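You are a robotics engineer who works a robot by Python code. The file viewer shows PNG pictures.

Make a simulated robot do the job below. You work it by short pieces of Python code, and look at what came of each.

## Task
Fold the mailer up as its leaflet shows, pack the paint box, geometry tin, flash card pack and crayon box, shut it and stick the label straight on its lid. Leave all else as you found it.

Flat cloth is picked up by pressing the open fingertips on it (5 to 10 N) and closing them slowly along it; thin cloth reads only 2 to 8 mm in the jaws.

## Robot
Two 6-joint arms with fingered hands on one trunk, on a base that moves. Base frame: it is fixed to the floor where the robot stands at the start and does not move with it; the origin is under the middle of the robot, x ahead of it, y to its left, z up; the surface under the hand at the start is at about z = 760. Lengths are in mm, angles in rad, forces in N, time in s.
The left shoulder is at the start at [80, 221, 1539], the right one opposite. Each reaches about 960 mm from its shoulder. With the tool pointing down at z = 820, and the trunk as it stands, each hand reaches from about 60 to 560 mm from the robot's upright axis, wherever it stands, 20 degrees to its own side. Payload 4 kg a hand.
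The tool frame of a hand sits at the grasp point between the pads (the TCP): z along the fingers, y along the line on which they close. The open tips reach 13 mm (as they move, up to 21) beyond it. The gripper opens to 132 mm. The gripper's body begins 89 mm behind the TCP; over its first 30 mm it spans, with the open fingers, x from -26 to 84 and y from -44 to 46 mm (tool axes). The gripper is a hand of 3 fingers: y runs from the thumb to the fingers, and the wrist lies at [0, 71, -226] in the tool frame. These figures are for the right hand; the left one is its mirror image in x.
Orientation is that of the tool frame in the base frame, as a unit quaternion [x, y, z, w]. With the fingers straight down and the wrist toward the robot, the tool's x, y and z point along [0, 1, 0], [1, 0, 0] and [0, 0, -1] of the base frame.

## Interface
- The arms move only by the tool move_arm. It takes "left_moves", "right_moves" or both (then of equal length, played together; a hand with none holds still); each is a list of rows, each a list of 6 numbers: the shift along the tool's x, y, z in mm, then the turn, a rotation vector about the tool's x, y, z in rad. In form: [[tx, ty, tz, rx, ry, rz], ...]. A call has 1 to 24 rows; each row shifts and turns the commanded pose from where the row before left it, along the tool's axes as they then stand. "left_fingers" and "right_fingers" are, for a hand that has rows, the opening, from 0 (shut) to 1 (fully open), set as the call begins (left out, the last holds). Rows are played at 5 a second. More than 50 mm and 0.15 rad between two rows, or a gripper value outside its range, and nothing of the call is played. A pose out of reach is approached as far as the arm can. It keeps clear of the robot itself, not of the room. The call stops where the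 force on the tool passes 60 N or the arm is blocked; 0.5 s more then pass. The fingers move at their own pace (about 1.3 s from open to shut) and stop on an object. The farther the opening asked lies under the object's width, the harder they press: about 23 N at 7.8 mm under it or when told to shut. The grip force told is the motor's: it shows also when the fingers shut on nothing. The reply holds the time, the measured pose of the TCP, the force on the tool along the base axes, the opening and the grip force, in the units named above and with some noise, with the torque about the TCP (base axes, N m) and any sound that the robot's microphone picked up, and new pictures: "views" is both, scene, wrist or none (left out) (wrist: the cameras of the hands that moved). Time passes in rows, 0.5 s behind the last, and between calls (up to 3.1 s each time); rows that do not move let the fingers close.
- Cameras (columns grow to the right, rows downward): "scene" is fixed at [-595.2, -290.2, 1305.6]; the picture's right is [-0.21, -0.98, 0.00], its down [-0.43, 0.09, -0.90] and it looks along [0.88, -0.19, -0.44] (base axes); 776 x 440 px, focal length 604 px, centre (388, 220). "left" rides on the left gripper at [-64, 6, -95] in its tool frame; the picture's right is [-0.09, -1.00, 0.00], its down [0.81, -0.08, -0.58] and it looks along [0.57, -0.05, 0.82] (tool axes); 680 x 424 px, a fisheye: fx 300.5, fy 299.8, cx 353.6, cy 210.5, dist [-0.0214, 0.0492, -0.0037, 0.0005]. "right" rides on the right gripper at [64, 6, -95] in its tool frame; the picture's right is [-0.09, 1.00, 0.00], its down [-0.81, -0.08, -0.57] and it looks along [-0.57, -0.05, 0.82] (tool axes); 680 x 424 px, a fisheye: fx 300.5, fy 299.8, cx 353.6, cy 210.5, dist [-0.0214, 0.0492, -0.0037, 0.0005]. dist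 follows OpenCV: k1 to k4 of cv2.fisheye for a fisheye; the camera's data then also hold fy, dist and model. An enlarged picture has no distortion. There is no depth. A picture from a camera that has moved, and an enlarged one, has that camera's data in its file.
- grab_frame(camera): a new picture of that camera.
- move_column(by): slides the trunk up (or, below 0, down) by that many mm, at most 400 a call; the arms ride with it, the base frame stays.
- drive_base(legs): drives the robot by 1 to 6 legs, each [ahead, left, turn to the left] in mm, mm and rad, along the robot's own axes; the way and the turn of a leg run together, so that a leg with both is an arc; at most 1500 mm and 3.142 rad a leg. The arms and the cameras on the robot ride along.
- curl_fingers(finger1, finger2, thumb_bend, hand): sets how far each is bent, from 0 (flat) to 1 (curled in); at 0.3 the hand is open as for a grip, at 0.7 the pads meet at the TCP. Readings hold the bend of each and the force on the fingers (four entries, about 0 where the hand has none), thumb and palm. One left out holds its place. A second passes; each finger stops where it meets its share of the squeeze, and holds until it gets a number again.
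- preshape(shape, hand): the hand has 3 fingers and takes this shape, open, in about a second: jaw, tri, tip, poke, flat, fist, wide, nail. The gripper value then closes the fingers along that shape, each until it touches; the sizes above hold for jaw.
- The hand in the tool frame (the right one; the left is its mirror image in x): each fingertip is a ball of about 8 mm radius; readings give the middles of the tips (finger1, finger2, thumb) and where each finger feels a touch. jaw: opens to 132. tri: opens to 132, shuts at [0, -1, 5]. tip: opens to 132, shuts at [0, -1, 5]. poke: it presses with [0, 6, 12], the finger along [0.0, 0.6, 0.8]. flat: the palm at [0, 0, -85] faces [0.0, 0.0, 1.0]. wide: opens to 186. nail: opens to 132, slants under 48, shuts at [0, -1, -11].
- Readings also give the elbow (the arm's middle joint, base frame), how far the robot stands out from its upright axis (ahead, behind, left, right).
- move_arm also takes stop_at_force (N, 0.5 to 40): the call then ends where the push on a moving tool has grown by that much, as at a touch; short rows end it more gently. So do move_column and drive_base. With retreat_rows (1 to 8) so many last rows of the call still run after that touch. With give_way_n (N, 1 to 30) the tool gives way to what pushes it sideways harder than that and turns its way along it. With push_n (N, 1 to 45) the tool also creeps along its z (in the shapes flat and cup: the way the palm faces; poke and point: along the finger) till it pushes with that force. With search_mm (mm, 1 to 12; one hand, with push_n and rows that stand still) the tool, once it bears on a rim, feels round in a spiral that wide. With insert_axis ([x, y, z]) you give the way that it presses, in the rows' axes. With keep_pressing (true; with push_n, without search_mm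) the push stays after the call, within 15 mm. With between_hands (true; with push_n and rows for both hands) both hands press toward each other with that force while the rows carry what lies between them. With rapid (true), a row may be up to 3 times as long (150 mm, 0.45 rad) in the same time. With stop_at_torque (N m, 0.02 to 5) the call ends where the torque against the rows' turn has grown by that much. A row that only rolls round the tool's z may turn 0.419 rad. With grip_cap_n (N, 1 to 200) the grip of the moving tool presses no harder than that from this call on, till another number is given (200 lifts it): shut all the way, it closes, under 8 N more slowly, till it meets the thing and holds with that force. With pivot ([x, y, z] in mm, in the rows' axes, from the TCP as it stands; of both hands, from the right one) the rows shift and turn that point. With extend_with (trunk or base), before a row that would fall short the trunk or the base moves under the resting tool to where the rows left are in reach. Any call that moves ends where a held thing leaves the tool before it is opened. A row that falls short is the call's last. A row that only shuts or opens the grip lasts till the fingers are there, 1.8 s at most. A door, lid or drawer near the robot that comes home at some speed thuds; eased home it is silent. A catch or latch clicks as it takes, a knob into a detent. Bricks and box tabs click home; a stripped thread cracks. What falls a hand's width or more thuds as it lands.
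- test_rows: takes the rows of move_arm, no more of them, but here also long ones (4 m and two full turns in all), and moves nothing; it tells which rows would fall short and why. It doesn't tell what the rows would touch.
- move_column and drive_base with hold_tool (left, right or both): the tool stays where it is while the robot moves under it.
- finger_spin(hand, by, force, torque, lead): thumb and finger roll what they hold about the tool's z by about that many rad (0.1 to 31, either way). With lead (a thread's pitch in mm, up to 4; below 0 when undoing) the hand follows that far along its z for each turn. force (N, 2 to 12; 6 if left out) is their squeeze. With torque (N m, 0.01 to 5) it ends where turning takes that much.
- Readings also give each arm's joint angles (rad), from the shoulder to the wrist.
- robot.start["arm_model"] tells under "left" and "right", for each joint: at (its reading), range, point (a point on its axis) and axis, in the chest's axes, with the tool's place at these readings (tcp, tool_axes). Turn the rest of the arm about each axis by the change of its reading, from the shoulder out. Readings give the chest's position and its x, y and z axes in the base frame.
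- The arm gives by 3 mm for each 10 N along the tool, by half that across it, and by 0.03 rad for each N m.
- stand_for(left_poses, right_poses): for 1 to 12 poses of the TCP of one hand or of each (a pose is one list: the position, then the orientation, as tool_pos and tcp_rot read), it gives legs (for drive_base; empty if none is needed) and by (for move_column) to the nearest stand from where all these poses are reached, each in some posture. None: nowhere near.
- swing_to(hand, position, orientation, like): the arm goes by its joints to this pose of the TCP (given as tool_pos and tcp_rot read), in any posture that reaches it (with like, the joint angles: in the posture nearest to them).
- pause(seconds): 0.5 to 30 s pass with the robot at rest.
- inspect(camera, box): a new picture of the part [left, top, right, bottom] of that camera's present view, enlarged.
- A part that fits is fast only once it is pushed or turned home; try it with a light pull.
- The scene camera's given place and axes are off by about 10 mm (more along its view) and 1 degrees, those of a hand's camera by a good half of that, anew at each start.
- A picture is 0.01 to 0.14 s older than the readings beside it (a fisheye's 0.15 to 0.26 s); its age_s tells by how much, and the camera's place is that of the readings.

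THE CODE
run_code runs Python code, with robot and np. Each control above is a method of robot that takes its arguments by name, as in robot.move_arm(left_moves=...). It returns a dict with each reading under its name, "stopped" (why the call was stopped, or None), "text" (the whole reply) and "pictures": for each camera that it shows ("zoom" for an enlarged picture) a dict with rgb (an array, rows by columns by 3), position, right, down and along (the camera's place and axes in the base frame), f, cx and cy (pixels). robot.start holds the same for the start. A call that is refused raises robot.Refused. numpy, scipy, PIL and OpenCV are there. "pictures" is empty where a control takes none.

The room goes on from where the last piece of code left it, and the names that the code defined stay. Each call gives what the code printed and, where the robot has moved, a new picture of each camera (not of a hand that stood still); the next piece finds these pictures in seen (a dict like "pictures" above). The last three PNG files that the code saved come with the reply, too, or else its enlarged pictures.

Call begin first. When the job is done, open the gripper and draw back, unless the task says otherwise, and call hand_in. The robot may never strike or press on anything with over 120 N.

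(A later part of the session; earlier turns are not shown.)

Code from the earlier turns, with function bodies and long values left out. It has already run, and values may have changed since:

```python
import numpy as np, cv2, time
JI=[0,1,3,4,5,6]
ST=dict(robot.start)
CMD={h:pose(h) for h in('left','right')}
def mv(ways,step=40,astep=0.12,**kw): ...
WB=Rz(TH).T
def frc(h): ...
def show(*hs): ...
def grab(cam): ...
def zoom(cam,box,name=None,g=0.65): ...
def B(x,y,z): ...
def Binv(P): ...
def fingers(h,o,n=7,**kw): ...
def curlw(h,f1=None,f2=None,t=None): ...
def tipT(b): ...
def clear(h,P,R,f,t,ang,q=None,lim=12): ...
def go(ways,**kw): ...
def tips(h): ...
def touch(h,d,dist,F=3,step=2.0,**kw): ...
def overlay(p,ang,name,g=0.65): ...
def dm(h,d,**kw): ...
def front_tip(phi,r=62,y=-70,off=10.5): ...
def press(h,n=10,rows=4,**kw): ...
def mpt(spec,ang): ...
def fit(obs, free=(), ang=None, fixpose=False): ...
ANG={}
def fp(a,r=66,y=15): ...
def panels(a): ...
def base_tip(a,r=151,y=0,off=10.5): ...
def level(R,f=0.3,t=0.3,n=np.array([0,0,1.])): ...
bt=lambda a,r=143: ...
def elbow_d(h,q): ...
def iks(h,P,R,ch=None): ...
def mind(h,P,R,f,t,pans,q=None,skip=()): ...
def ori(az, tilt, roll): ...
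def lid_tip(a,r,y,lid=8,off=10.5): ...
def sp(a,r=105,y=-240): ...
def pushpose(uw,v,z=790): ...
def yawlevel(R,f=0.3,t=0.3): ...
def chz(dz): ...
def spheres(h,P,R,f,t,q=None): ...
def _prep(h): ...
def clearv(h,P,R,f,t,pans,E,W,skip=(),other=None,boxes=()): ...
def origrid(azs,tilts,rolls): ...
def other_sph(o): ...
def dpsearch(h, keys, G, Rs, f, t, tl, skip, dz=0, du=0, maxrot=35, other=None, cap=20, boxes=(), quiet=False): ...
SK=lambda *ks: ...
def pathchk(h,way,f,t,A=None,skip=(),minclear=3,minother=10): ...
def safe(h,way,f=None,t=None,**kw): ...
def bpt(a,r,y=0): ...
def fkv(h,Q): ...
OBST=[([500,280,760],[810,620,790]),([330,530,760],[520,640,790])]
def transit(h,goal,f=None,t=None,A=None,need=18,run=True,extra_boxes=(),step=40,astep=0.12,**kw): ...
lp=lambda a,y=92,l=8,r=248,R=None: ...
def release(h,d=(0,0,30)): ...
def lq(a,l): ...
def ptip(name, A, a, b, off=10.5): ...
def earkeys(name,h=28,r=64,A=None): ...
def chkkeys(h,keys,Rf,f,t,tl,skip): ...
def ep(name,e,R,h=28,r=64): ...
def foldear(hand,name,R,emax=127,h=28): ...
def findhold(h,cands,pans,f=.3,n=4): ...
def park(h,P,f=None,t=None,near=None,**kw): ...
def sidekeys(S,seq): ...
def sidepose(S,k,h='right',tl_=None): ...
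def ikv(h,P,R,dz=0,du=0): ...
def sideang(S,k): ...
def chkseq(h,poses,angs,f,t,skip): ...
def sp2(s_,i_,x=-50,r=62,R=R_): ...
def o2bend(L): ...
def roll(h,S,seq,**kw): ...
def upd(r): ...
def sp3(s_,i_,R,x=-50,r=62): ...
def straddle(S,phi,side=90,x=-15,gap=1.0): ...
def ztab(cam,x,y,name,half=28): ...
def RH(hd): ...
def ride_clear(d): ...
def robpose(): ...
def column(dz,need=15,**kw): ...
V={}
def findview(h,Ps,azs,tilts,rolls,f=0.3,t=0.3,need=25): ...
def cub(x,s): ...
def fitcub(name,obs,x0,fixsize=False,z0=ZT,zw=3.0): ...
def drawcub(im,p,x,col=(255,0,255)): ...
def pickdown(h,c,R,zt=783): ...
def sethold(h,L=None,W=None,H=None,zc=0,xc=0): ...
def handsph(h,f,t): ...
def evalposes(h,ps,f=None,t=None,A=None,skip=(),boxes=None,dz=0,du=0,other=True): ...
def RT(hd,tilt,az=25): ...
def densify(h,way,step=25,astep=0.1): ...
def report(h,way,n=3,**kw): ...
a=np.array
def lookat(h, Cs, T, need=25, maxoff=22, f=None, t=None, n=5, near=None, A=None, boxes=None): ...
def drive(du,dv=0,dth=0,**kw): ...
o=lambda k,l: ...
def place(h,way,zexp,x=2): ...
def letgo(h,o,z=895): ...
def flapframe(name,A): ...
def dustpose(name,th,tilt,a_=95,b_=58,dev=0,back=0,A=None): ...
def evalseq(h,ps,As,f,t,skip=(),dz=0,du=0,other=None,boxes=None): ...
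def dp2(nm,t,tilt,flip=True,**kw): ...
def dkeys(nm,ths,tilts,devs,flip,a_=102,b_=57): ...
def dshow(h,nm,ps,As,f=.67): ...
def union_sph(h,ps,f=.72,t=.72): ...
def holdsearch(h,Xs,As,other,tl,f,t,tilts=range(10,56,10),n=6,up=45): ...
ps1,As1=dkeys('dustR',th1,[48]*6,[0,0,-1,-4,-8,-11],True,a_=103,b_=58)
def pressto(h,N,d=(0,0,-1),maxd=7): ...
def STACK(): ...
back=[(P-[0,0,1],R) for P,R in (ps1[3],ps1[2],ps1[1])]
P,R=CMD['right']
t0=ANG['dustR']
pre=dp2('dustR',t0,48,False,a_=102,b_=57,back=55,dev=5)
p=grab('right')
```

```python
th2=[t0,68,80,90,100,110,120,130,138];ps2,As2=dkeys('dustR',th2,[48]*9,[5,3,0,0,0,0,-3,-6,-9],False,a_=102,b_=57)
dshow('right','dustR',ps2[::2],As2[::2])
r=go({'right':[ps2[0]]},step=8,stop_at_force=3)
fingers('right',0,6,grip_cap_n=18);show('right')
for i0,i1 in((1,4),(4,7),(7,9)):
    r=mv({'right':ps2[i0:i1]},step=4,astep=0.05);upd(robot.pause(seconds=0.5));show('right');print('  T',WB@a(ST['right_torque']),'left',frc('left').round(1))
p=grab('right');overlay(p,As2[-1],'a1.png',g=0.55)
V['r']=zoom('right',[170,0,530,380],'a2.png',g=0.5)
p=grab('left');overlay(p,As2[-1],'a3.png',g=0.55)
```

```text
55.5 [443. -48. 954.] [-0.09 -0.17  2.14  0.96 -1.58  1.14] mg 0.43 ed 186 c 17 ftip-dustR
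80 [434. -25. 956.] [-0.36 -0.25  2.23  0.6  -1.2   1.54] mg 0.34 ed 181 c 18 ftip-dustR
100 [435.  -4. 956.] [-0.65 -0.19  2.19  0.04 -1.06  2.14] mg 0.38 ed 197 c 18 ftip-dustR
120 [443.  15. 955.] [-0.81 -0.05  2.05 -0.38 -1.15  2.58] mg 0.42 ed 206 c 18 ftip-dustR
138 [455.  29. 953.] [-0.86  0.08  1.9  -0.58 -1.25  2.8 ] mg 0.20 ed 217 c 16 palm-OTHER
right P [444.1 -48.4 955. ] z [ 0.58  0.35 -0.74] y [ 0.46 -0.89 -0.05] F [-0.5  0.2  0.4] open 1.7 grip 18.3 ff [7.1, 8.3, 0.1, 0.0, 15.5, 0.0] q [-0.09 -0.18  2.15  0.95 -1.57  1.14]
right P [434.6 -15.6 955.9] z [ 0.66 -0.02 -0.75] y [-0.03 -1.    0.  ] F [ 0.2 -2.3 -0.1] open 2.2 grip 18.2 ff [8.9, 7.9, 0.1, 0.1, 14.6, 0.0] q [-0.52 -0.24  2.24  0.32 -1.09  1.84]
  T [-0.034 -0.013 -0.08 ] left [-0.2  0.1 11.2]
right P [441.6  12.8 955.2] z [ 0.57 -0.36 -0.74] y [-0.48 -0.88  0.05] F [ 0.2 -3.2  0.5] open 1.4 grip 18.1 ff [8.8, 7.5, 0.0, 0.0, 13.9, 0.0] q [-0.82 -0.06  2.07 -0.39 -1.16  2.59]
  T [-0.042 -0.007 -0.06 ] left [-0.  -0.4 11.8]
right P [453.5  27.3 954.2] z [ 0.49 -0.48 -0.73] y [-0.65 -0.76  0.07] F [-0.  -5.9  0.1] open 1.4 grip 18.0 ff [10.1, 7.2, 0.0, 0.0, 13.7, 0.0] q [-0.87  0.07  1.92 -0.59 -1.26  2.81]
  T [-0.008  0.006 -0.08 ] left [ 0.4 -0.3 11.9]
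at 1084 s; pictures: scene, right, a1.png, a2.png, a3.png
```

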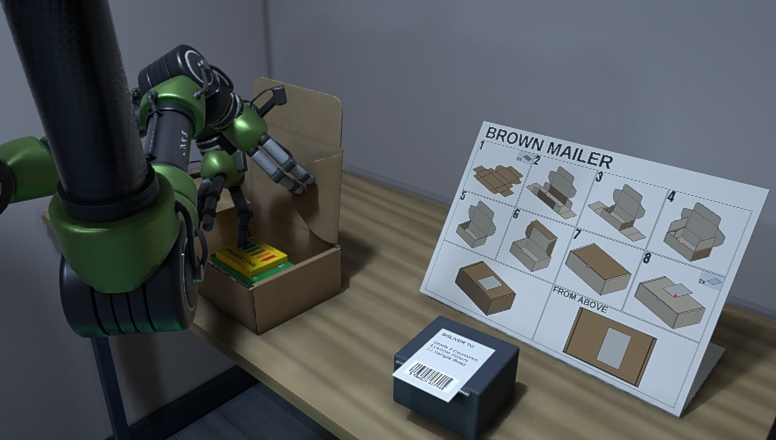

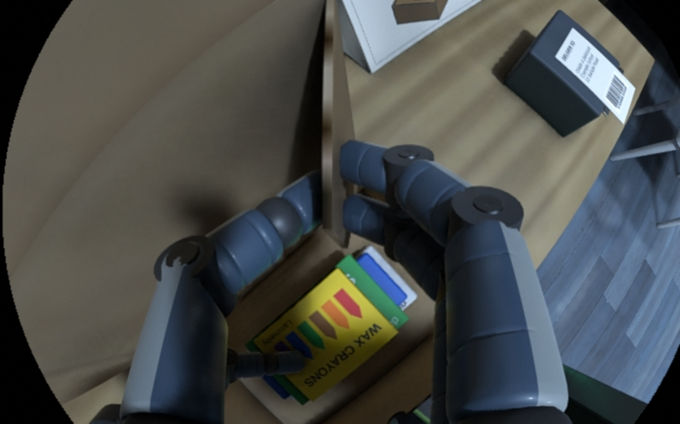

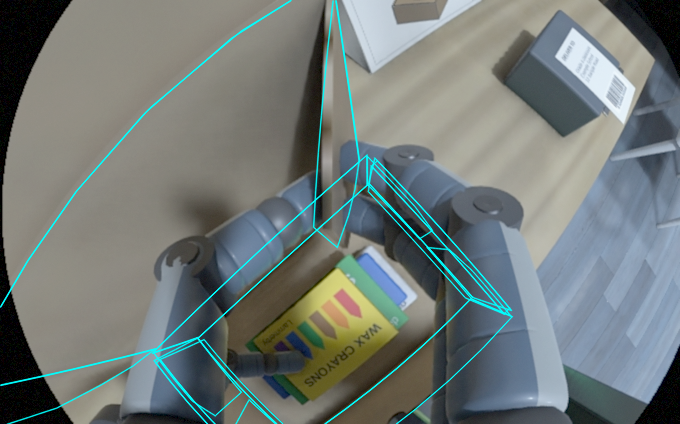

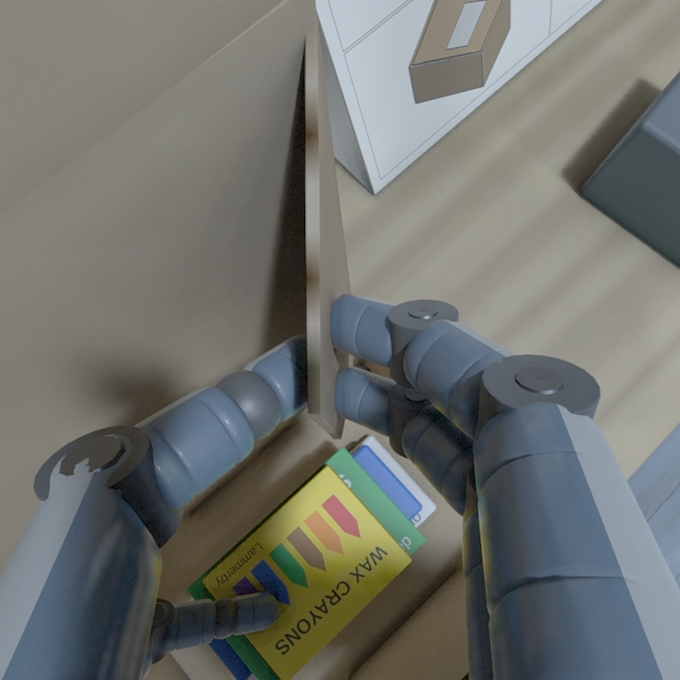

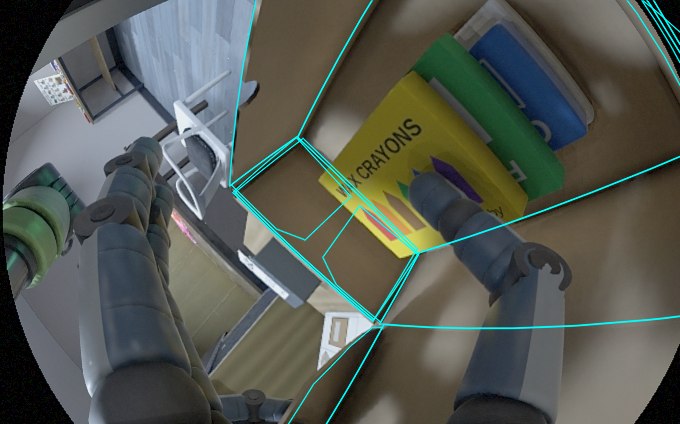

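```python
for k in (6,5,4,3):
    mv({'right':[ps2[k]]},step=5,astep=0.06);print(th2[k],frc('right').round(1),(WB@a(ST['right_torque'])).round(2))
fingers('right',36/132,5)
ANG['dustR']=90
P,R=CMD['right'];r=go({'right':[(P-R[:,2]*45,R)]},step=10,stop_at_force=3)
V['r']=zoom('right',[200,0,480,300],'a1.png',g=0.5)
overlay(V['r'],ANG,'a2.png',g=0.5)
```

```text
120 [ 1.5 -2.5  0.4] [-0.04 -0.01  0.  ]
110 [ 0.8 -1.6 -0.2] [-0.   -0.04 -0.02]
100 [ 1.4 -0.4 -1.3] [-0.02  0.   -0.02]
90 [ 1.2  0.3 -0.2] [ 0.02  0.01 -0.01]
at 1094 s; pictures: scene, right, a1.png, a2.png
```

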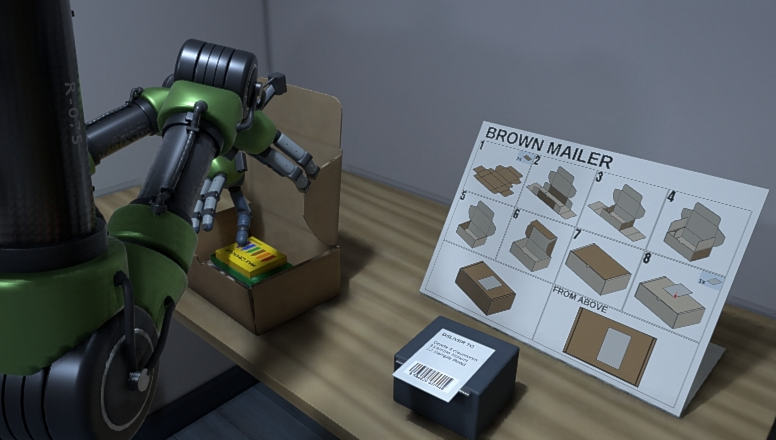

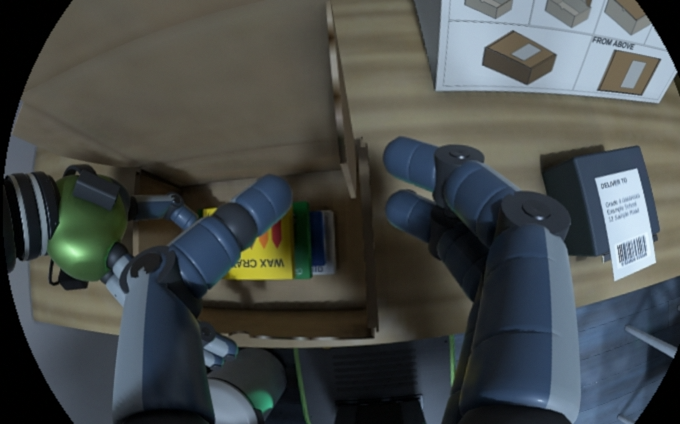

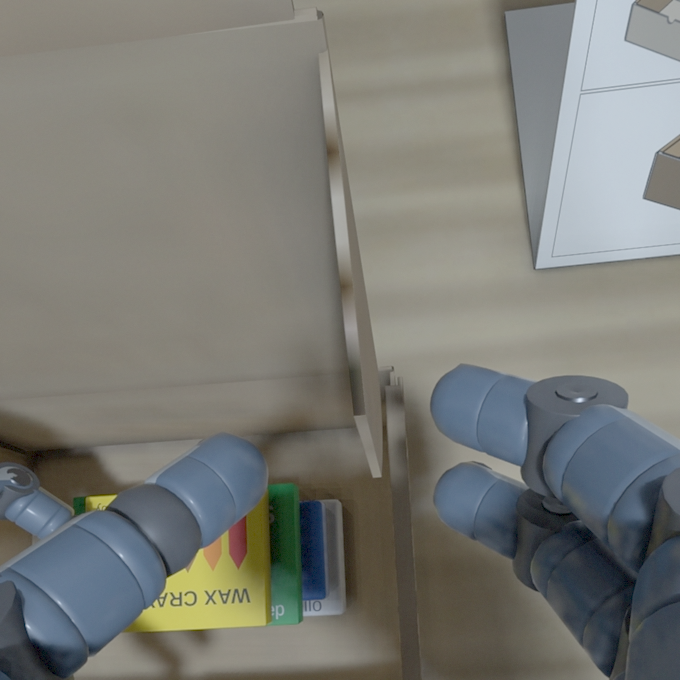

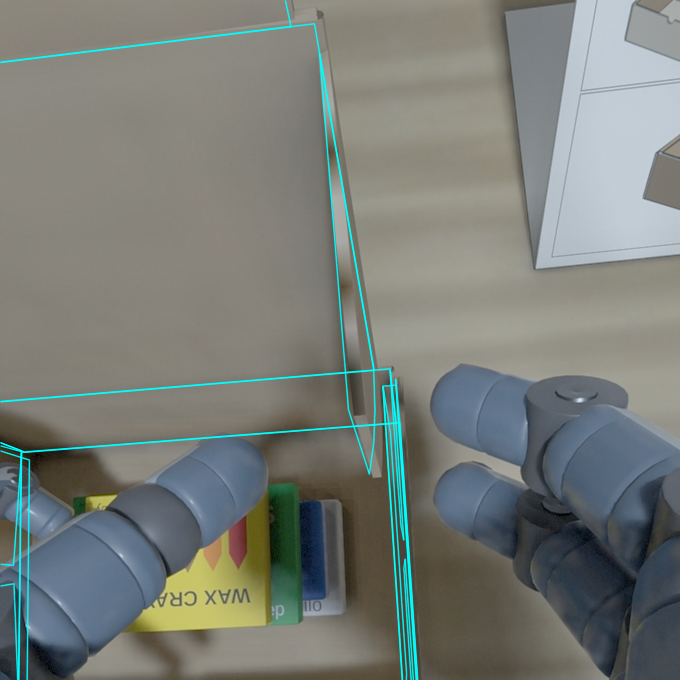

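```python
th2=[89,100,110,120,130,138,146];ps2,As2=dkeys('dustR',th2,[48]*7,[0,0,0,-3,-6,-10,-15],False,a_=102,b_=57)
dshow('right','dustR',ps2[-3:],As2[-3:])
q,mg,ed,c,w=evalseq('right',ps2[-2:],As2[-2:],.72,.72,[(['ftip','ttip','fmid','tmid'],['dustR'])],other=other_sph('left'));print(c,w)
qq=np.zeros(7);qq[JI]=q[-1];print(clear('right',*ps2[-1],.72,.72,As2[-1],qq,lim=15))
```

```text
130 [449.  24. 954.] [-0.84  0.02  1.97 -0.5  -1.21  2.72] mg 0.28 ed 211 c 17 ftip-dustR
138 [455.  29. 953.] [-0.86  0.07  1.91 -0.57 -1.24  2.79] mg 0.21 ed 216 c 16 ftip-dustR
146 [461.  34. 953.] [-0.86  0.11  1.85 -0.61 -1.27  2.84] mg 0.17 ed 222 c 6 palm-OTHER
[-26.774 -28.061] ['ftip-dustR' 'ftip-dustR']
{('ttip', 'dustR'): -8.0, ('ftip', 'dustR'): -9.0, ('fmid', 'dustR'): 11.0, ('tmid', 'dustR'): 2.0}
at 1094 s; pictures: none, as the robot has not moved
```

```python
r=go({'right':[ps2[0]]},step=8,stop_at_force=3)
fingers('right',0,6,grip_cap_n=18)
r=mv({'right':ps2[1:]},step=4,astep=0.05);upd(robot.pause(seconds=2));show('right');print('left',frc('left').round(1))
p=grab('right');overlay(p,As2[-1],'a3.png',g=0.55)
mv({'right':ps2[-2:0:-1]+[dp2('dustR',96,48,False,a_=102,b_=57)]},step=5,astep=0.06);print(frc('right'))
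fingers('right',36/132,5)
ANG['dustR']=95
r=go({'right':[dp2('dustR',90,48,False,a_=102,b_=57,back=45)]},step=10,stop_at_force=3)
V['r']=zoom('right',[200,0,480,300],'a1.png',g=0.5)
overlay(V['r'],ANG,'a2.png',g=0.5)
```

```text
right P [460.   30.7 955. ] z [ 0.46 -0.51 -0.73] y [-0.68 -0.73  0.08] F [-1.7 -6.4  4.6] open 0.3 grip 18.3 ff [10.4, 9.4, 0.0, 0.0, 14.9, 0.0] q [-0.87  0.11  1.87 -0.61 -1.29  2.84]
left [ 0.7  0.3 11.3]
[1.197 0.127 0.3  ]
at 1117 s; pictures: scene, a3.png, a1.png, a2.png
```

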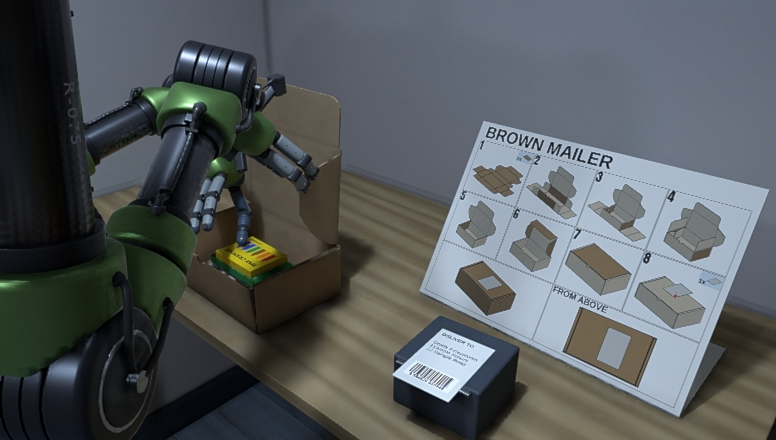

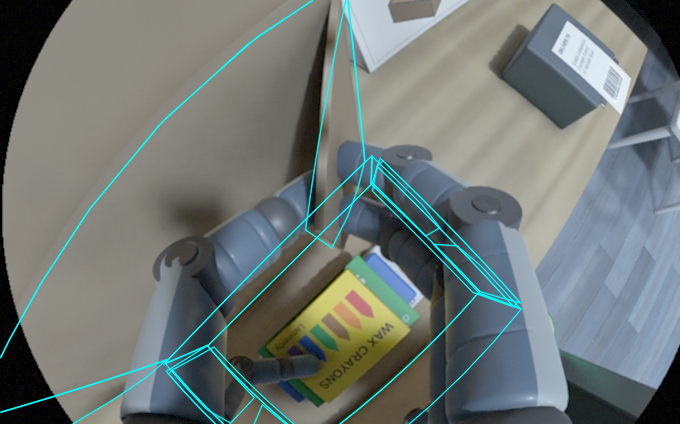

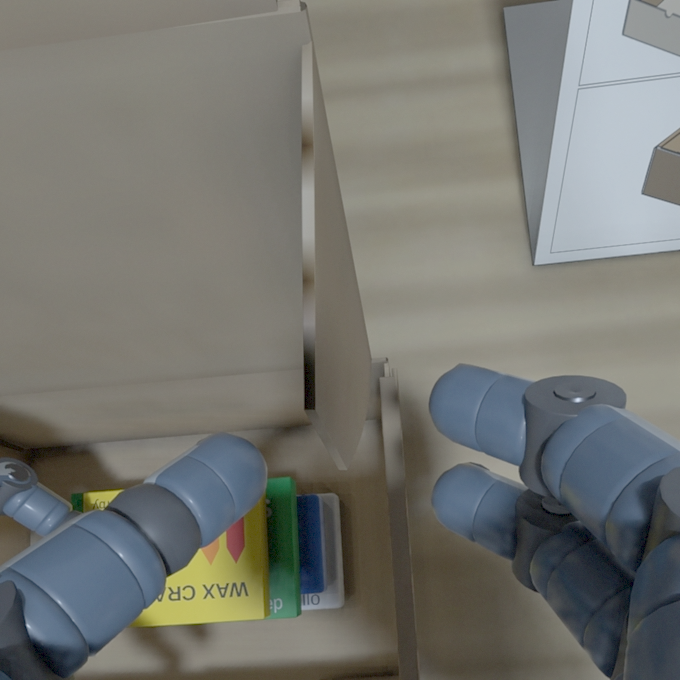

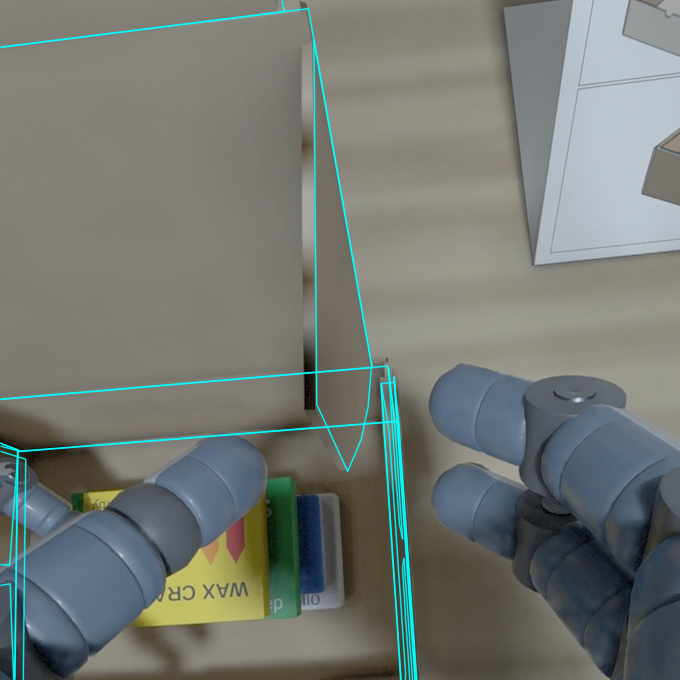

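```python
ANG['dustR']=95
P,R=CMD['right'];safe('right',[(P-R[:,2]*50+[0,-60,0],R)])
go({'left':[(CMD['left'][0]+[0,0,50],CMD['left'][1])]},step=8)
show()
for du,dz in((0,0),(-10,30),(0,60),(0,-40)):
  for tilt in(30,45,60):
    th1=[0,15,30,50,70,85,100];ps1,As1=dkeys('dustL',th1,[tilt]*7,[15,10,5,0,0,0,-3],True)
    q,mg,ed,c,w=evalseq('left',ps1,As1,.67,.67,[(['ftip','ttip','fmid','tmid'],['dustL'])],dz,du)
    th2=[62,75,90,105,120,135,146];ps2,As2=dkeys('dustL',th2,[tilt]*7,[15,8,0,0,-3,-8,-13],False)
    q2,mg2,ed2,c2,w2=evalseq('left',ps2,As2,.67,.67,[(['ftip','ttip','fmid','tmid'],['dustL'])],dz,du)
    print(du,dz,tilt,mg.round(2),int(ed.min()),int(c.min()),'|',mg2.round(2),int(ed2.min()),int(c2.min()),w2[c2.argmin()])
```

```text
right NOT RUN clear (18.3, 'ttip', 'dustR', '1/6') other (113, 'tprox', 'fprox') elbow 180 margin 0.0 err 1 row 2/2 joint 3 at its end (1 is at the shoulder) 8.0 P[ 371.  -72. 1027.] q[-0.41 -0.39  2.57  0.39 -1.29  1.81]
Traceback (most recent call last):
  File "code184", line 3, in <module>
    P,R=CMD['right'];safe('right',[(P-R[:,2]*50+[0,-60,0],R)])
                     ~~~~^^^^^^^^^^^^^^^^^^^^^^^^^^^^^^^^^^^^^
  File "code62", line 14, in safe
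    if not pathchk(h,way,f,t,**mk): raise Short('path refused')
                                    ^^^^^^^^^^^^^^^^^^^^^^^^^^^
Short: path refused
at 1117 s; pictures: scene
```

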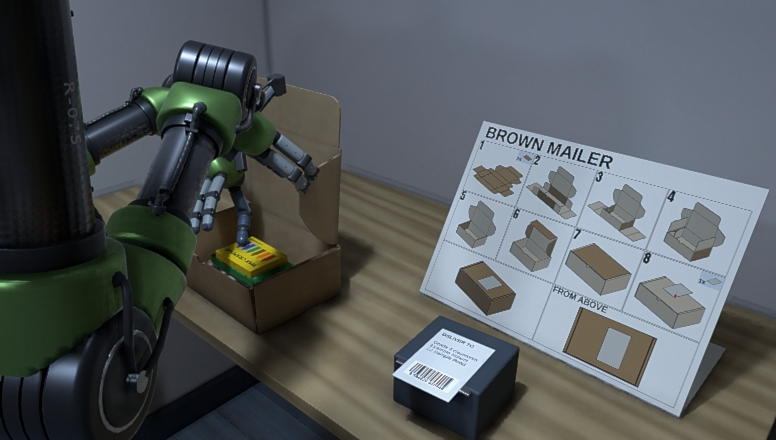

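```python
P,R=CMD['right'];safe('right',[(P+[-22,-5,4],R),(P+[-25,-80,4],R)])
go({'left':[(CMD['left'][0]+[0,0,50],CMD['left'][1])]},step=8)
show()
for du,dz in((0,0),(-10,30),(0,60),(0,-40)):
  for tilt in(30,45,60):
    th1=[0,15,30,50,70,85,100];ps1,As1=dkeys('dustL',th1,[tilt]*7,[15,10,5,0,0,0,-3],True)
    q,mg,ed,c,w=evalseq('left',ps1,As1,.67,.67,[(['ftip','ttip','fmid','tmid'],['dustL'])],dz,du)
    th2=[62,75,90,105,120,135,146];ps2,As2=dkeys('dustL',th2,[tilt]*7,[15,8,0,0,-3,-8,-13],False)
    q2,mg2,ed2,c2,w2=evalseq('left',ps2,As2,.67,.67,[(['ftip','ttip','fmid','tmid'],['dustL'])],dz,du)
    print(du,dz,tilt,mg.round(2),int(ed.min()),int(c.min()),'|',mg2.round(2),int(ed2.min()),int(c2.min()),w2[c2.argmin()])
```

```text
right OK clear (24.7, 'ttip', 'dustR', '1/8') other (104, 'tprox', 'fprox') elbow 167 margin 0.07 err 0 ok
left P [375.7 122.8 901.7] z [-0.35 -0.54 -0.77] y [-0.77 -0.3   0.56] F [-0.  -0.2  0.3] open 116.0 grip 0.1 ff [0.0, 0.0, 0.1, 0.1, 0.0, 0.0] q [-0.   -0.04  2.01  0.23 -1.73 -2.48]
right P [379.  -92.2 991.5] z [ 0.66 -0.03 -0.75] y [-0.04 -1.    0.  ] F [0.2 0.7 0.5] open 36.2 grip 0.0 ff [0.1, 0.0, 0.1, 0.1, 0.0, 0.1] q [-0.32 -0.45  2.5   0.46 -1.21  1.69]
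0 0 30 [0.03 0.19 0.37 0.35 0.3  0.29 0.11] 195 14 | [-0.03  0.06  0.18  0.31  0.31  0.34  0.38] 197 4 tprox-lid
0 0 45 [0.03 0.17 0.34 0.34 0.25 0.27 0.32] 150 15 | [0.14 0.26 0.31 0.26 0.27 0.32 0.37] 149 10 tprox-lid
0 0 60 [-0.01  0.11  0.25  0.39  0.28  0.29  0.36] 117 16 | [0.29 0.39 0.33 0.28 0.3  0.37 0.43] 111 14 ttip-lid
-10 30 30 [-0.    0.17  0.36  0.43  0.39  0.36  0.17] 193 14 | [0.03 0.13 0.25 0.4  0.4  0.43 0.47] 195 4 tprox-lid
-10 30 45 [-0.03  0.12  0.31  0.43  0.35  0.37  0.38] 151 15 | [0.2  0.32 0.4  0.35 0.36 0.41 0.47] 150 10 tprox-lid
-10 30 60 [-0.08  0.05  0.19  0.49  0.38  0.39  0.46] 120 16 | [0.34 0.48 0.43 0.38 0.4  0.47 0.51] 116 14 ttip-lid
0 60 30 [-0.05  0.13  0.34  0.48  0.43  0.43  0.23] 179 14 | [0.08 0.18 0.31 0.44 0.44 0.47 0.51] 179 4 tprox-lid
0 60 45 [-0.09  0.06  0.25  0.48  0.4   0.42  0.43] 141 15 | [0.24 0.37 0.45 0.4  0.42 0.47 0.52] 141 10 tprox-lid
0 60 60 [-0.12 -0.04  0.11  0.45  0.45  0.46  0.53] 115 16 | [0.36 0.53 0.49 0.45 0.47 0.53 0.42] 107 14 ttip-lid
0 -40 30 [0.08 0.23 0.38 0.27 0.23 0.19 0.02] 213 14 | [-0.1  -0.02  0.09  0.24  0.24  0.27  0.31] 214 4 tprox-lid
0 -40 45 [0.1  0.24 0.39 0.25 0.17 0.19 0.24] 161 15 | [0.07 0.19 0.22 0.17 0.18 0.24 0.29] 161 10 tprox-lid
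0 -40 60 [0.09 0.21 0.34 0.3  0.18 0.19 0.26] 121 16 | [0.24 0.29 0.23 0.18 0.2  0.27 0.33] 119 14 ttip-lid
at 1123 s; pictures: scene, right, left
```

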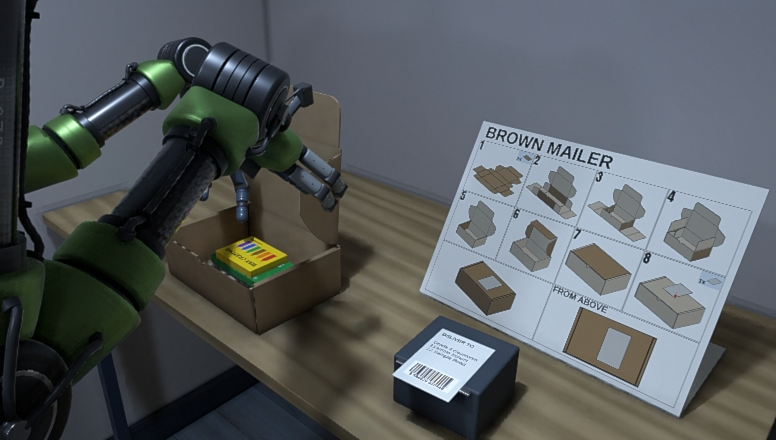

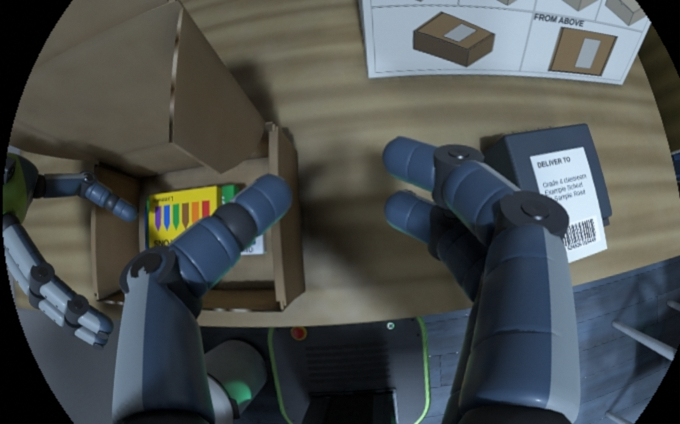

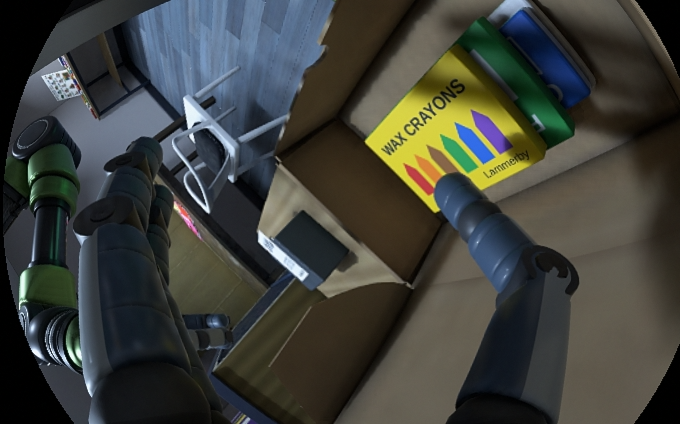

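```python
go({'left':[(CMD['left'][0]+[-10,10,35],CMD['left'][1])]},step=10)
column(-20)
def keysL():
    global th1,ps1,As1,th2,ps2,As2
    th1=[0,10,20,30,40,50,60,70,80,90,100,106];ps1,As1=dkeys('dustL',th1,[45]*12,[19,14,10,6,3,0,0,0,0,0,-3,-6],True)
    th2=[68,80,90,100,110,120,130,138,146];ps2,As2=dkeys('dustL',th2,[48]*9,[12,5,0,0,0,-3,-6,-10,-15],False)
keysL()
pre=dp2('dustL',0,45,True,a_=102,b_=57,back=50,dev=19)
print(evalposes('left',[pre,ps1[0],ps1[-1],ps2[0],ps2[-1]],f=.6,t=.6,other=False)[:3])
U=union_sph('left',ps1[::2]+ps1[-1:]+ps2[::2])
H=holdsearch('right',[B(x,y,824+8) for x,y in((0,-28),(-12,-28),(12,-28))],[ANG,As2[-1]],U,tipT(0.55),0.2,0.55)
```

```text
{'left': (53, 'ttip-BX1'), 'right': (58, 'tmid-dustR')}
chest [ -33.3    2.7 1375.8] None
(array([[ 0.549,  0.186,  1.921,  0.705, -1.522, -2.885],
       [ 0.471,  0.123,  1.889,  0.668, -1.405, -2.892],
       [-0.39 , -0.165,  2.234, -0.97 , -1.784, -1.161],
       [ 0.419, -0.161,  2.206,  1.017, -1.804,  1.063],
       [-0.372, -0.195,  2.236, -0.174, -1.14 ,  2.308]]), array([0.117, 0.11 , 0.224, 0.203, 0.33 ]), array([311.615, 287.849, 194.184, 183.499, 189.352]))
11.5 (105, 30, 75) [-12. -28. 832.] 19 palm-dustR 0.6 198 [-0.6  -0.16  1.97 -0.01 -1.08 -2.32]
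10.8 (90, 40, 60) [-12. -28. 832.] 19 cam-stripR 0.58 197 [-0.65 -0.18  1.98 -0.18 -1.17 -1.7 ]
10.5 (60, 50, -15) [-12. -28. 832.] 19 wrist-OTHER 0.26 210 [-0.54 -0.05  1.9   0.24 -1.75 -0.23]
10.0 (60, 50, -15) [  0. -28. 832.] 18 ftip-lid 0.26 215 [-0.53 -0.03  1.87  0.24 -1.75 -0.25]
9.0 (75, 50, 45) [-12. -28. 832.] 17 cam-front 0.58 198 [-0.69 -0.21  1.99 -0.23 -1.26 -1.15]
7.5 (90, 50, 30) [-12. -28. 832.] 16 palm-dustR 0.59 201 [-0.56 -0.11  1.94  0.01 -1.42 -1.36]
at 1126 s; pictures: scene, right, left
```

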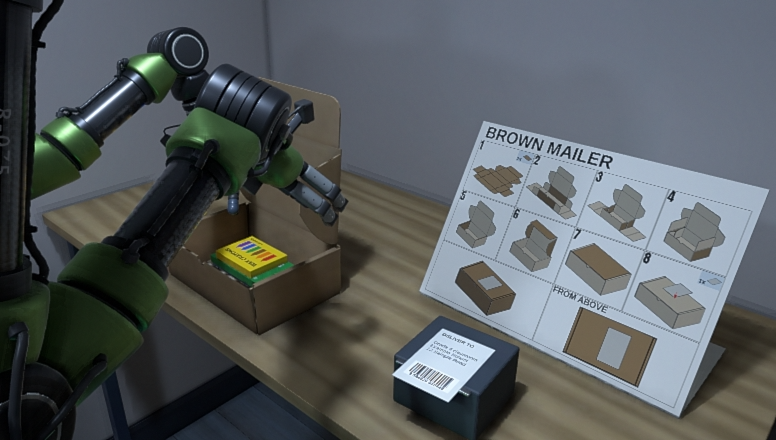

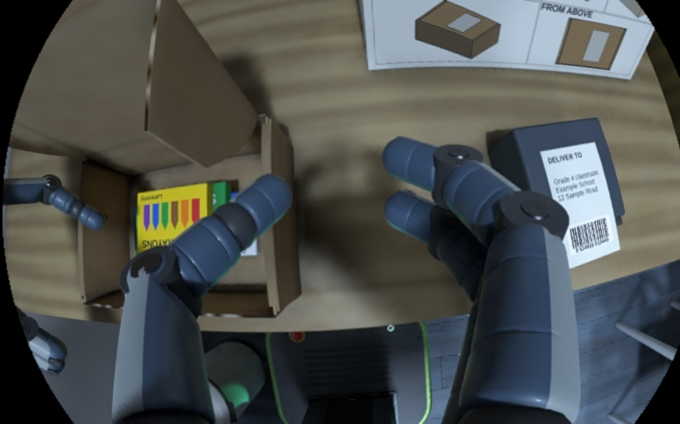

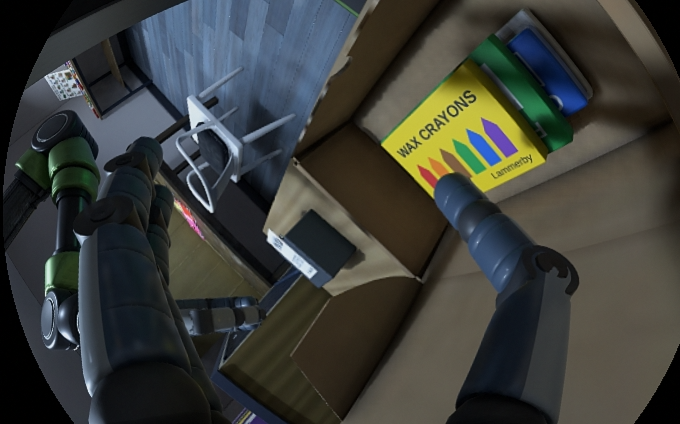

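```python
fingers('left',40/132,6)
transit('left',pre,need=22)
curlw('right',0.2,0.2,0.55)
Rh=ori(105,30,75);tl=a(ST['right_fingertips'][2]);Xh=B(-10,-26,824+8);Ph=Xh-Rh@tl
print(evalposes('right',[(Ph+[0,0,z],Rh) for z in(45,25,0)],boxes=()))
transit('right',(Ph+[0,0,35],Rh),need=20)
p=grab('left');overlay(p,ANG,'a1.png',g=0.55)
p=grab('right');overlay(p,ANG,'a2.png',g=0.55)
```

```text
left transit rows 9 legs 4 min clear 23
(array([[-0.602, -0.126,  2.074, -0.004, -1.222, -2.323],
       [-0.602, -0.139,  2.027, -0.004, -1.162, -2.323],
       [-0.602, -0.15 ,  1.964, -0.004, -1.088, -2.322]]), array([0.491, 0.539, 0.601]), array([200.879, 199.639, 198.63 ]), array([21.852, 19.957, 17.639]), array(['palm-dustR', 'palm-dustR', 'palm-dustR'], dtype=object))
right transit rows 38 legs 2 min clear 20
at 1146 s; pictures: scene, right, left, a1.png, a2.png
```

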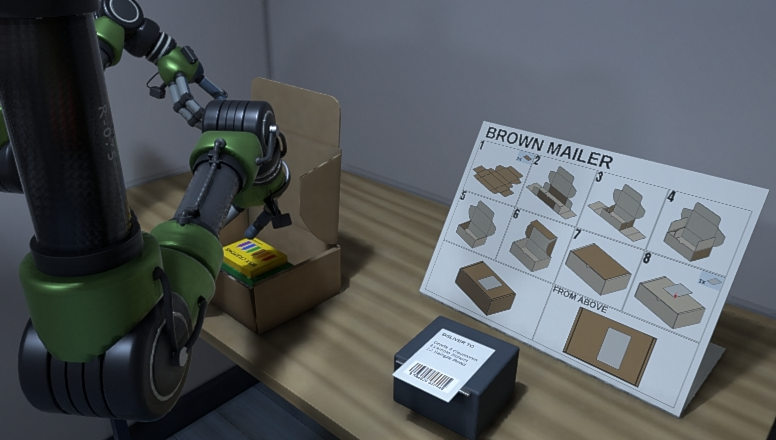

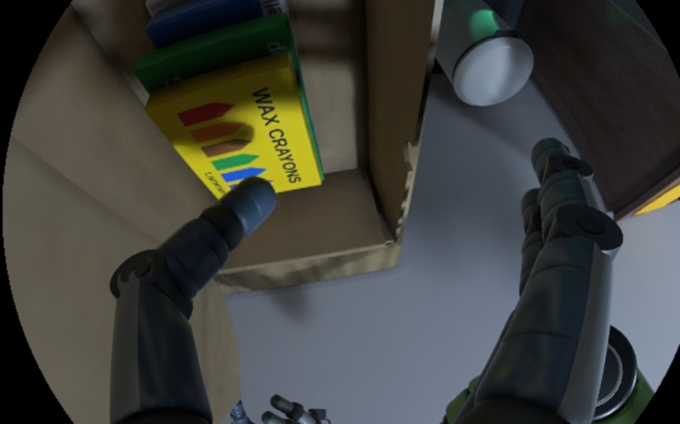

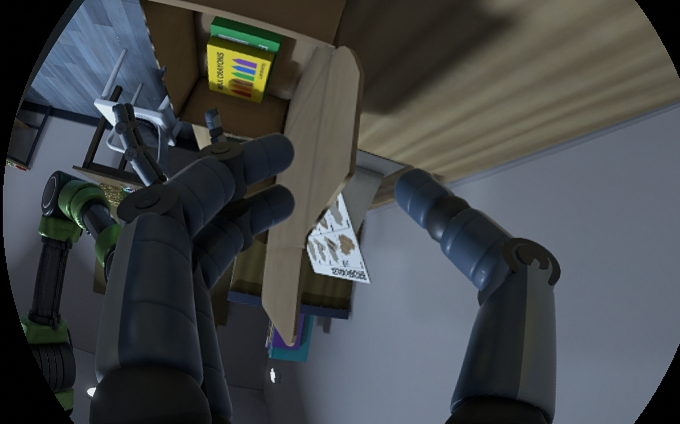

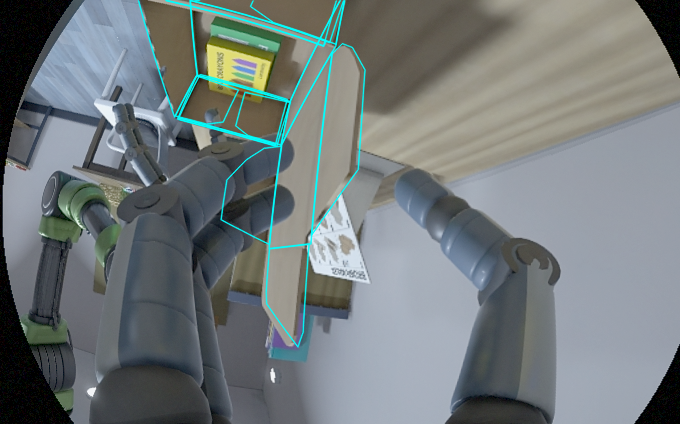

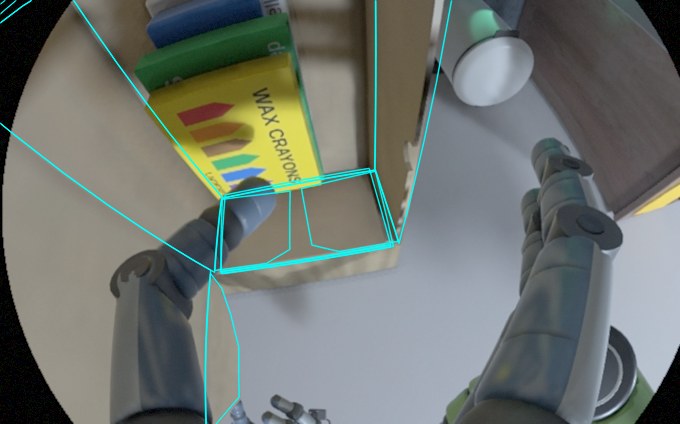

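```python
go({'right':[(Ph+[0,0,7],Rh)]},step=8,stop_at_force=3)
r=touch('right',[0,0,-1],16,F=4,step=1.0);print(Binv(tips('right')[2]).round(1))
pressto('right',13)
r=go({'left':[ps1[0]]},step=8,stop_at_force=3)
fingers('left',0,6,grip_cap_n=16);show('left')
for i0,i1 in((1,5),(5,9),(9,12)):
    r=mv({'left':ps1[i0:i1]},step=4,astep=0.05);upd(robot.pause(seconds=0.5));show('left');print('  T',WB@a(ST['left_torque']),'right',frc('right').round(1))
p=grab('left');overlay(p,As1[-1],'a1.png',g=0.55)
```

```text
! stopped in row 11 (right hand): the force on the tool changed by as much as was asked; the commanded pose now lies on the row's line, as far along as the tool got
STOP: stopped in row 11 (right hand): the force on the tool changed by as much as was asked; the commanded pose now lies on the row's line, as far along as the tool got
[-12.7 -27.  831.4]
right press [ 0.3 -0.1 11.9] went 6.5
left P [501.9 280.3 948.8] z [ 0.12 -0.67 -0.73] y [-0.95 -0.29  0.11] F [-1.4 -0.5  0.5] open 0.9 grip 16.3 ff [6.2, 8.8, 0.1, 0.0, 14.1, 0.1] q [ 0.47  0.12  1.9   0.67 -1.41 -2.89]
left P [466.7 267.8 952.8] z [ 0.38 -0.53 -0.76] y [-0.75 -0.66  0.08] F [ 0.3  1.8 -5.3] open 0.5 grip 15.7 ff [6.6, 6.2, 0.0, 0.0, 14.6, 0.0] q [ 0.39 -0.14  2.21  0.3  -1.24 -2.49]
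  T [0.034 0.013 0.01 ] right [ 0.6 -0.8 13.2]
left P [446.5 232.9 956.7] z [ 0.61 -0.14 -0.78] y [-0.2  -0.98  0.02] F [ 0.2  2.4 -4.4] open 1.0 grip 16.0 ff [8.0, 5.0, 0.0, 0.0, 15.0, 0.1] q [-0.12 -0.29  2.35 -0.64 -1.39 -1.5 ]
  T [-0.003  0.064  0.03 ] right [ 0.3 -0.4 12. ]
left P [445.2 206.8 955. ] z [ 0.62  0.11 -0.78] y [ 0.15 -0.99 -0.02] F [ 0.6  3.8 -2.2] open 1.0 grip 15.9 ff [9.3, 3.4, 0.0, 0.1, 15.7, 0.0] q [-0.39 -0.16  2.24 -0.98 -1.79 -1.16]
  T [-0.066  0.01   0.09 ] right [ 0.7  0.1 11.4]
at 1173 s; pictures: scene, right, left, a1.png
```

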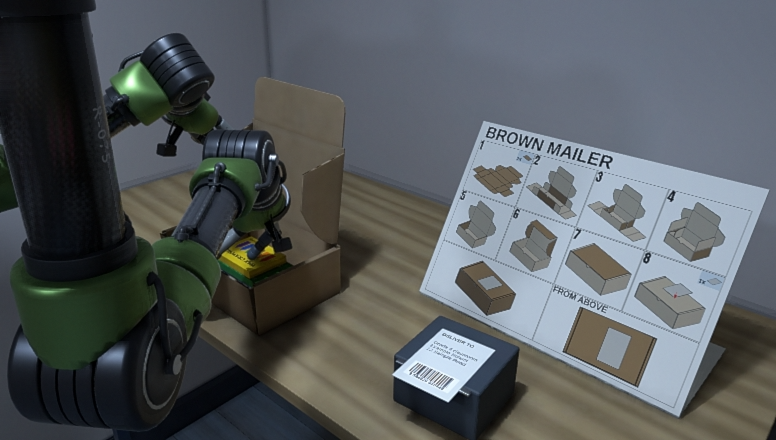

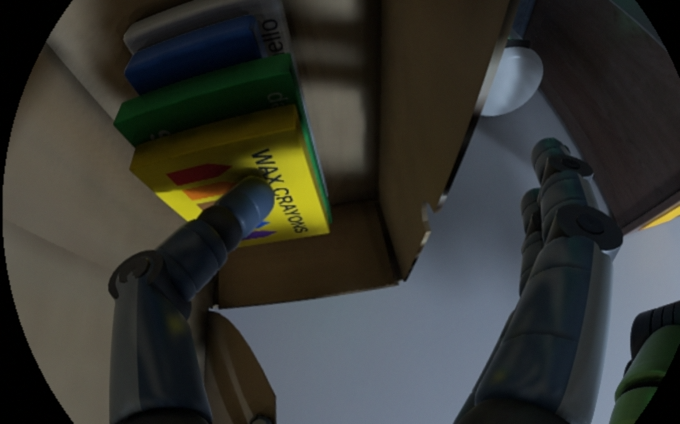

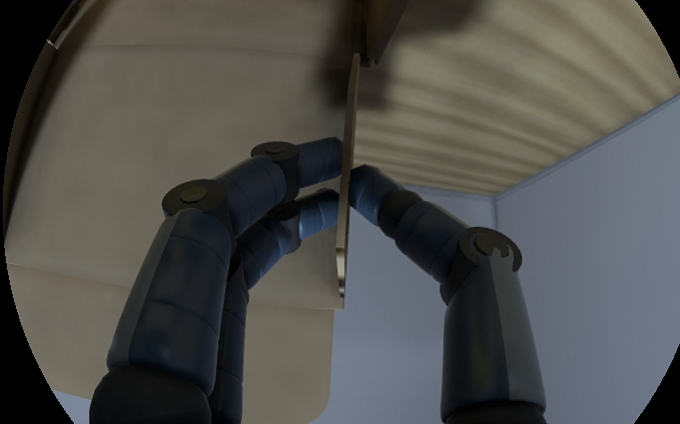

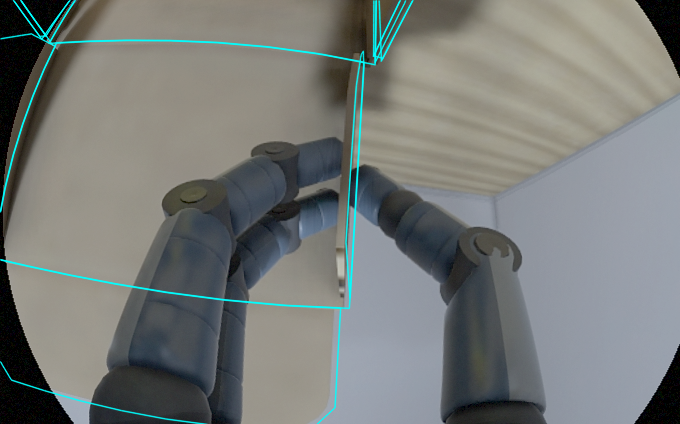

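```python
mv({'left':[ps1[k] for k in(10,9,8,7)]},step=5,astep=0.06);print(frc('left'))
fingers('left',40/132,5)
P,R=CMD['left'];r=go({'left':[(P-R[:,2]*50,R)]},step=10,stop_at_force=3)
ANG['dustL']=66
V['l']=zoom('left',[170,0,530,380],'a1.png',g=0.5);overlay(V['l'],ANG,'a2.png',g=0.5)
```

```text
[ 1.511  0.394 -3.1  ]
at 1183 s; pictures: scene, left, a1.png, a2.png
```

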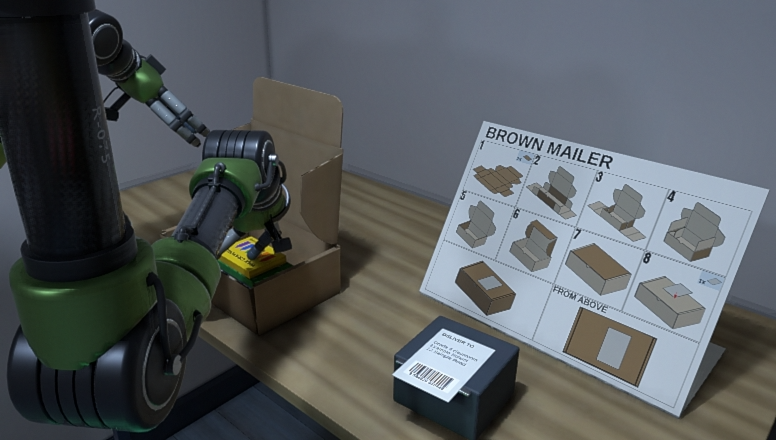

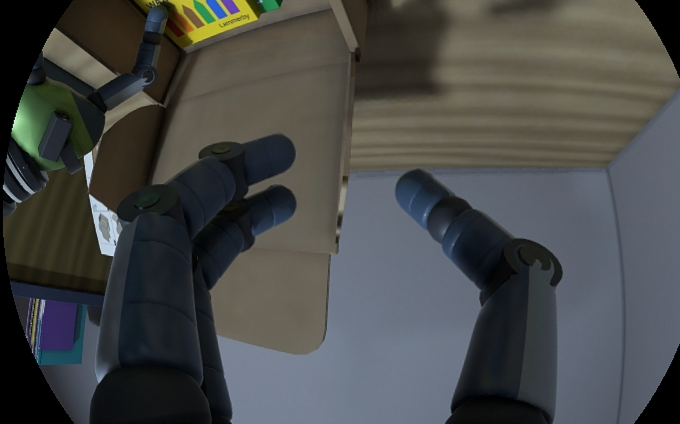

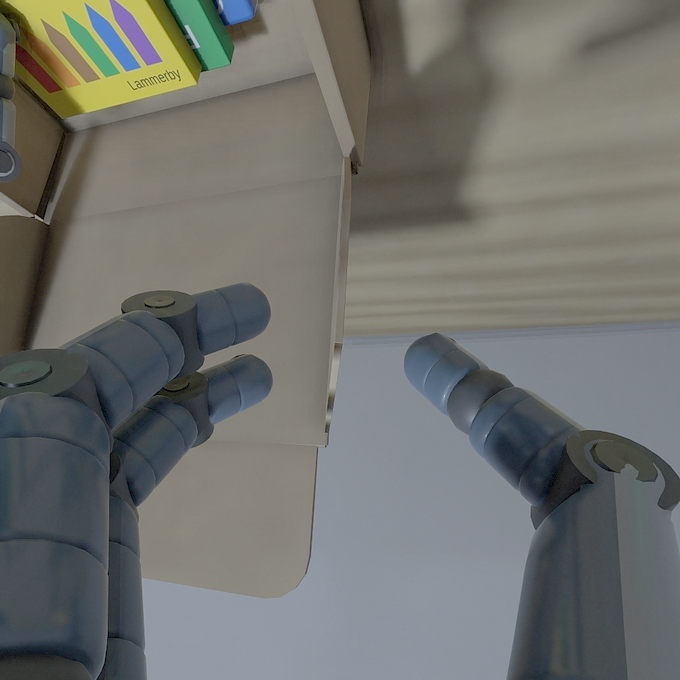

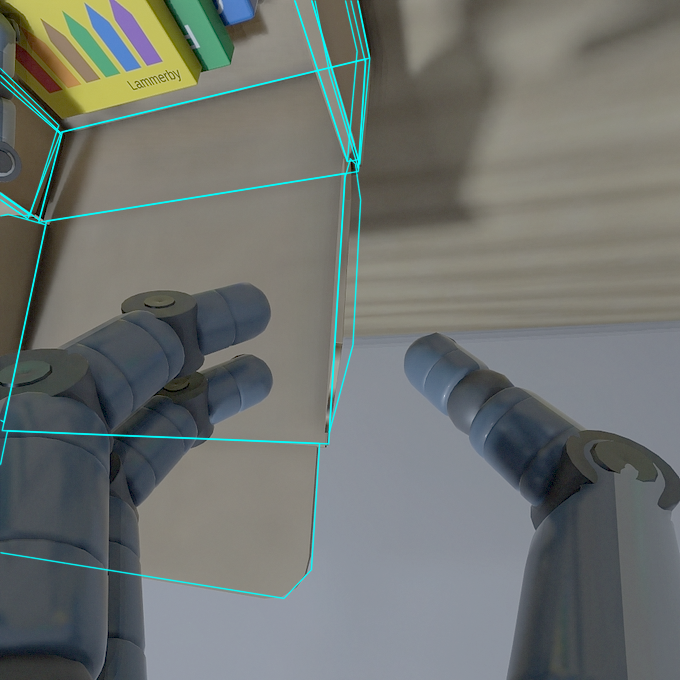

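```python
ANG['dustL']=68.5;keysL()
th2=[68.5,80,90,100,110,120,130,138,144];ps2,As2=dkeys('dustL',th2,[48]*9,[12,5,0,0,0,-3,-6,-10,-14],False)
dshow('left','dustL',ps2[::2],As2[::2])
pre=dp2('dustL',68.5,48,False,a_=102,b_=57,back=45,dev=12)
transit('left',pre,need=20)
p=grab('left');overlay(p,ANG,'a1.png',g=0.55)
```

```text
68.5 [446. 244. 955.] [ 0.41 -0.17  2.21  1.01 -1.79  1.07] mg 0.21 ed 181 c 16 ftip-dustL
90 [441. 223. 956.] [ 0.28 -0.26  2.3   0.87 -1.58  1.21] mg 0.26 ed 151 c 18 ftip-dustL
110 [444. 202. 955.] [-0.04 -0.33  2.36  0.45 -1.21  1.66] mg 0.21 ed 151 c 18 ftip-dustL
130 [454. 184. 954.] [-0.28 -0.27  2.3   0.02 -1.12  2.11] mg 0.26 ed 176 c 17 ftip-dustL
144 [464. 174. 953.] [-0.36 -0.2   2.25 -0.15 -1.14  2.28] mg 0.32 ed 187 c 16 ftip-dustL
left transit rows 33 legs 3 min clear 20
at 1191 s; pictures: scene, left, a1.png
```

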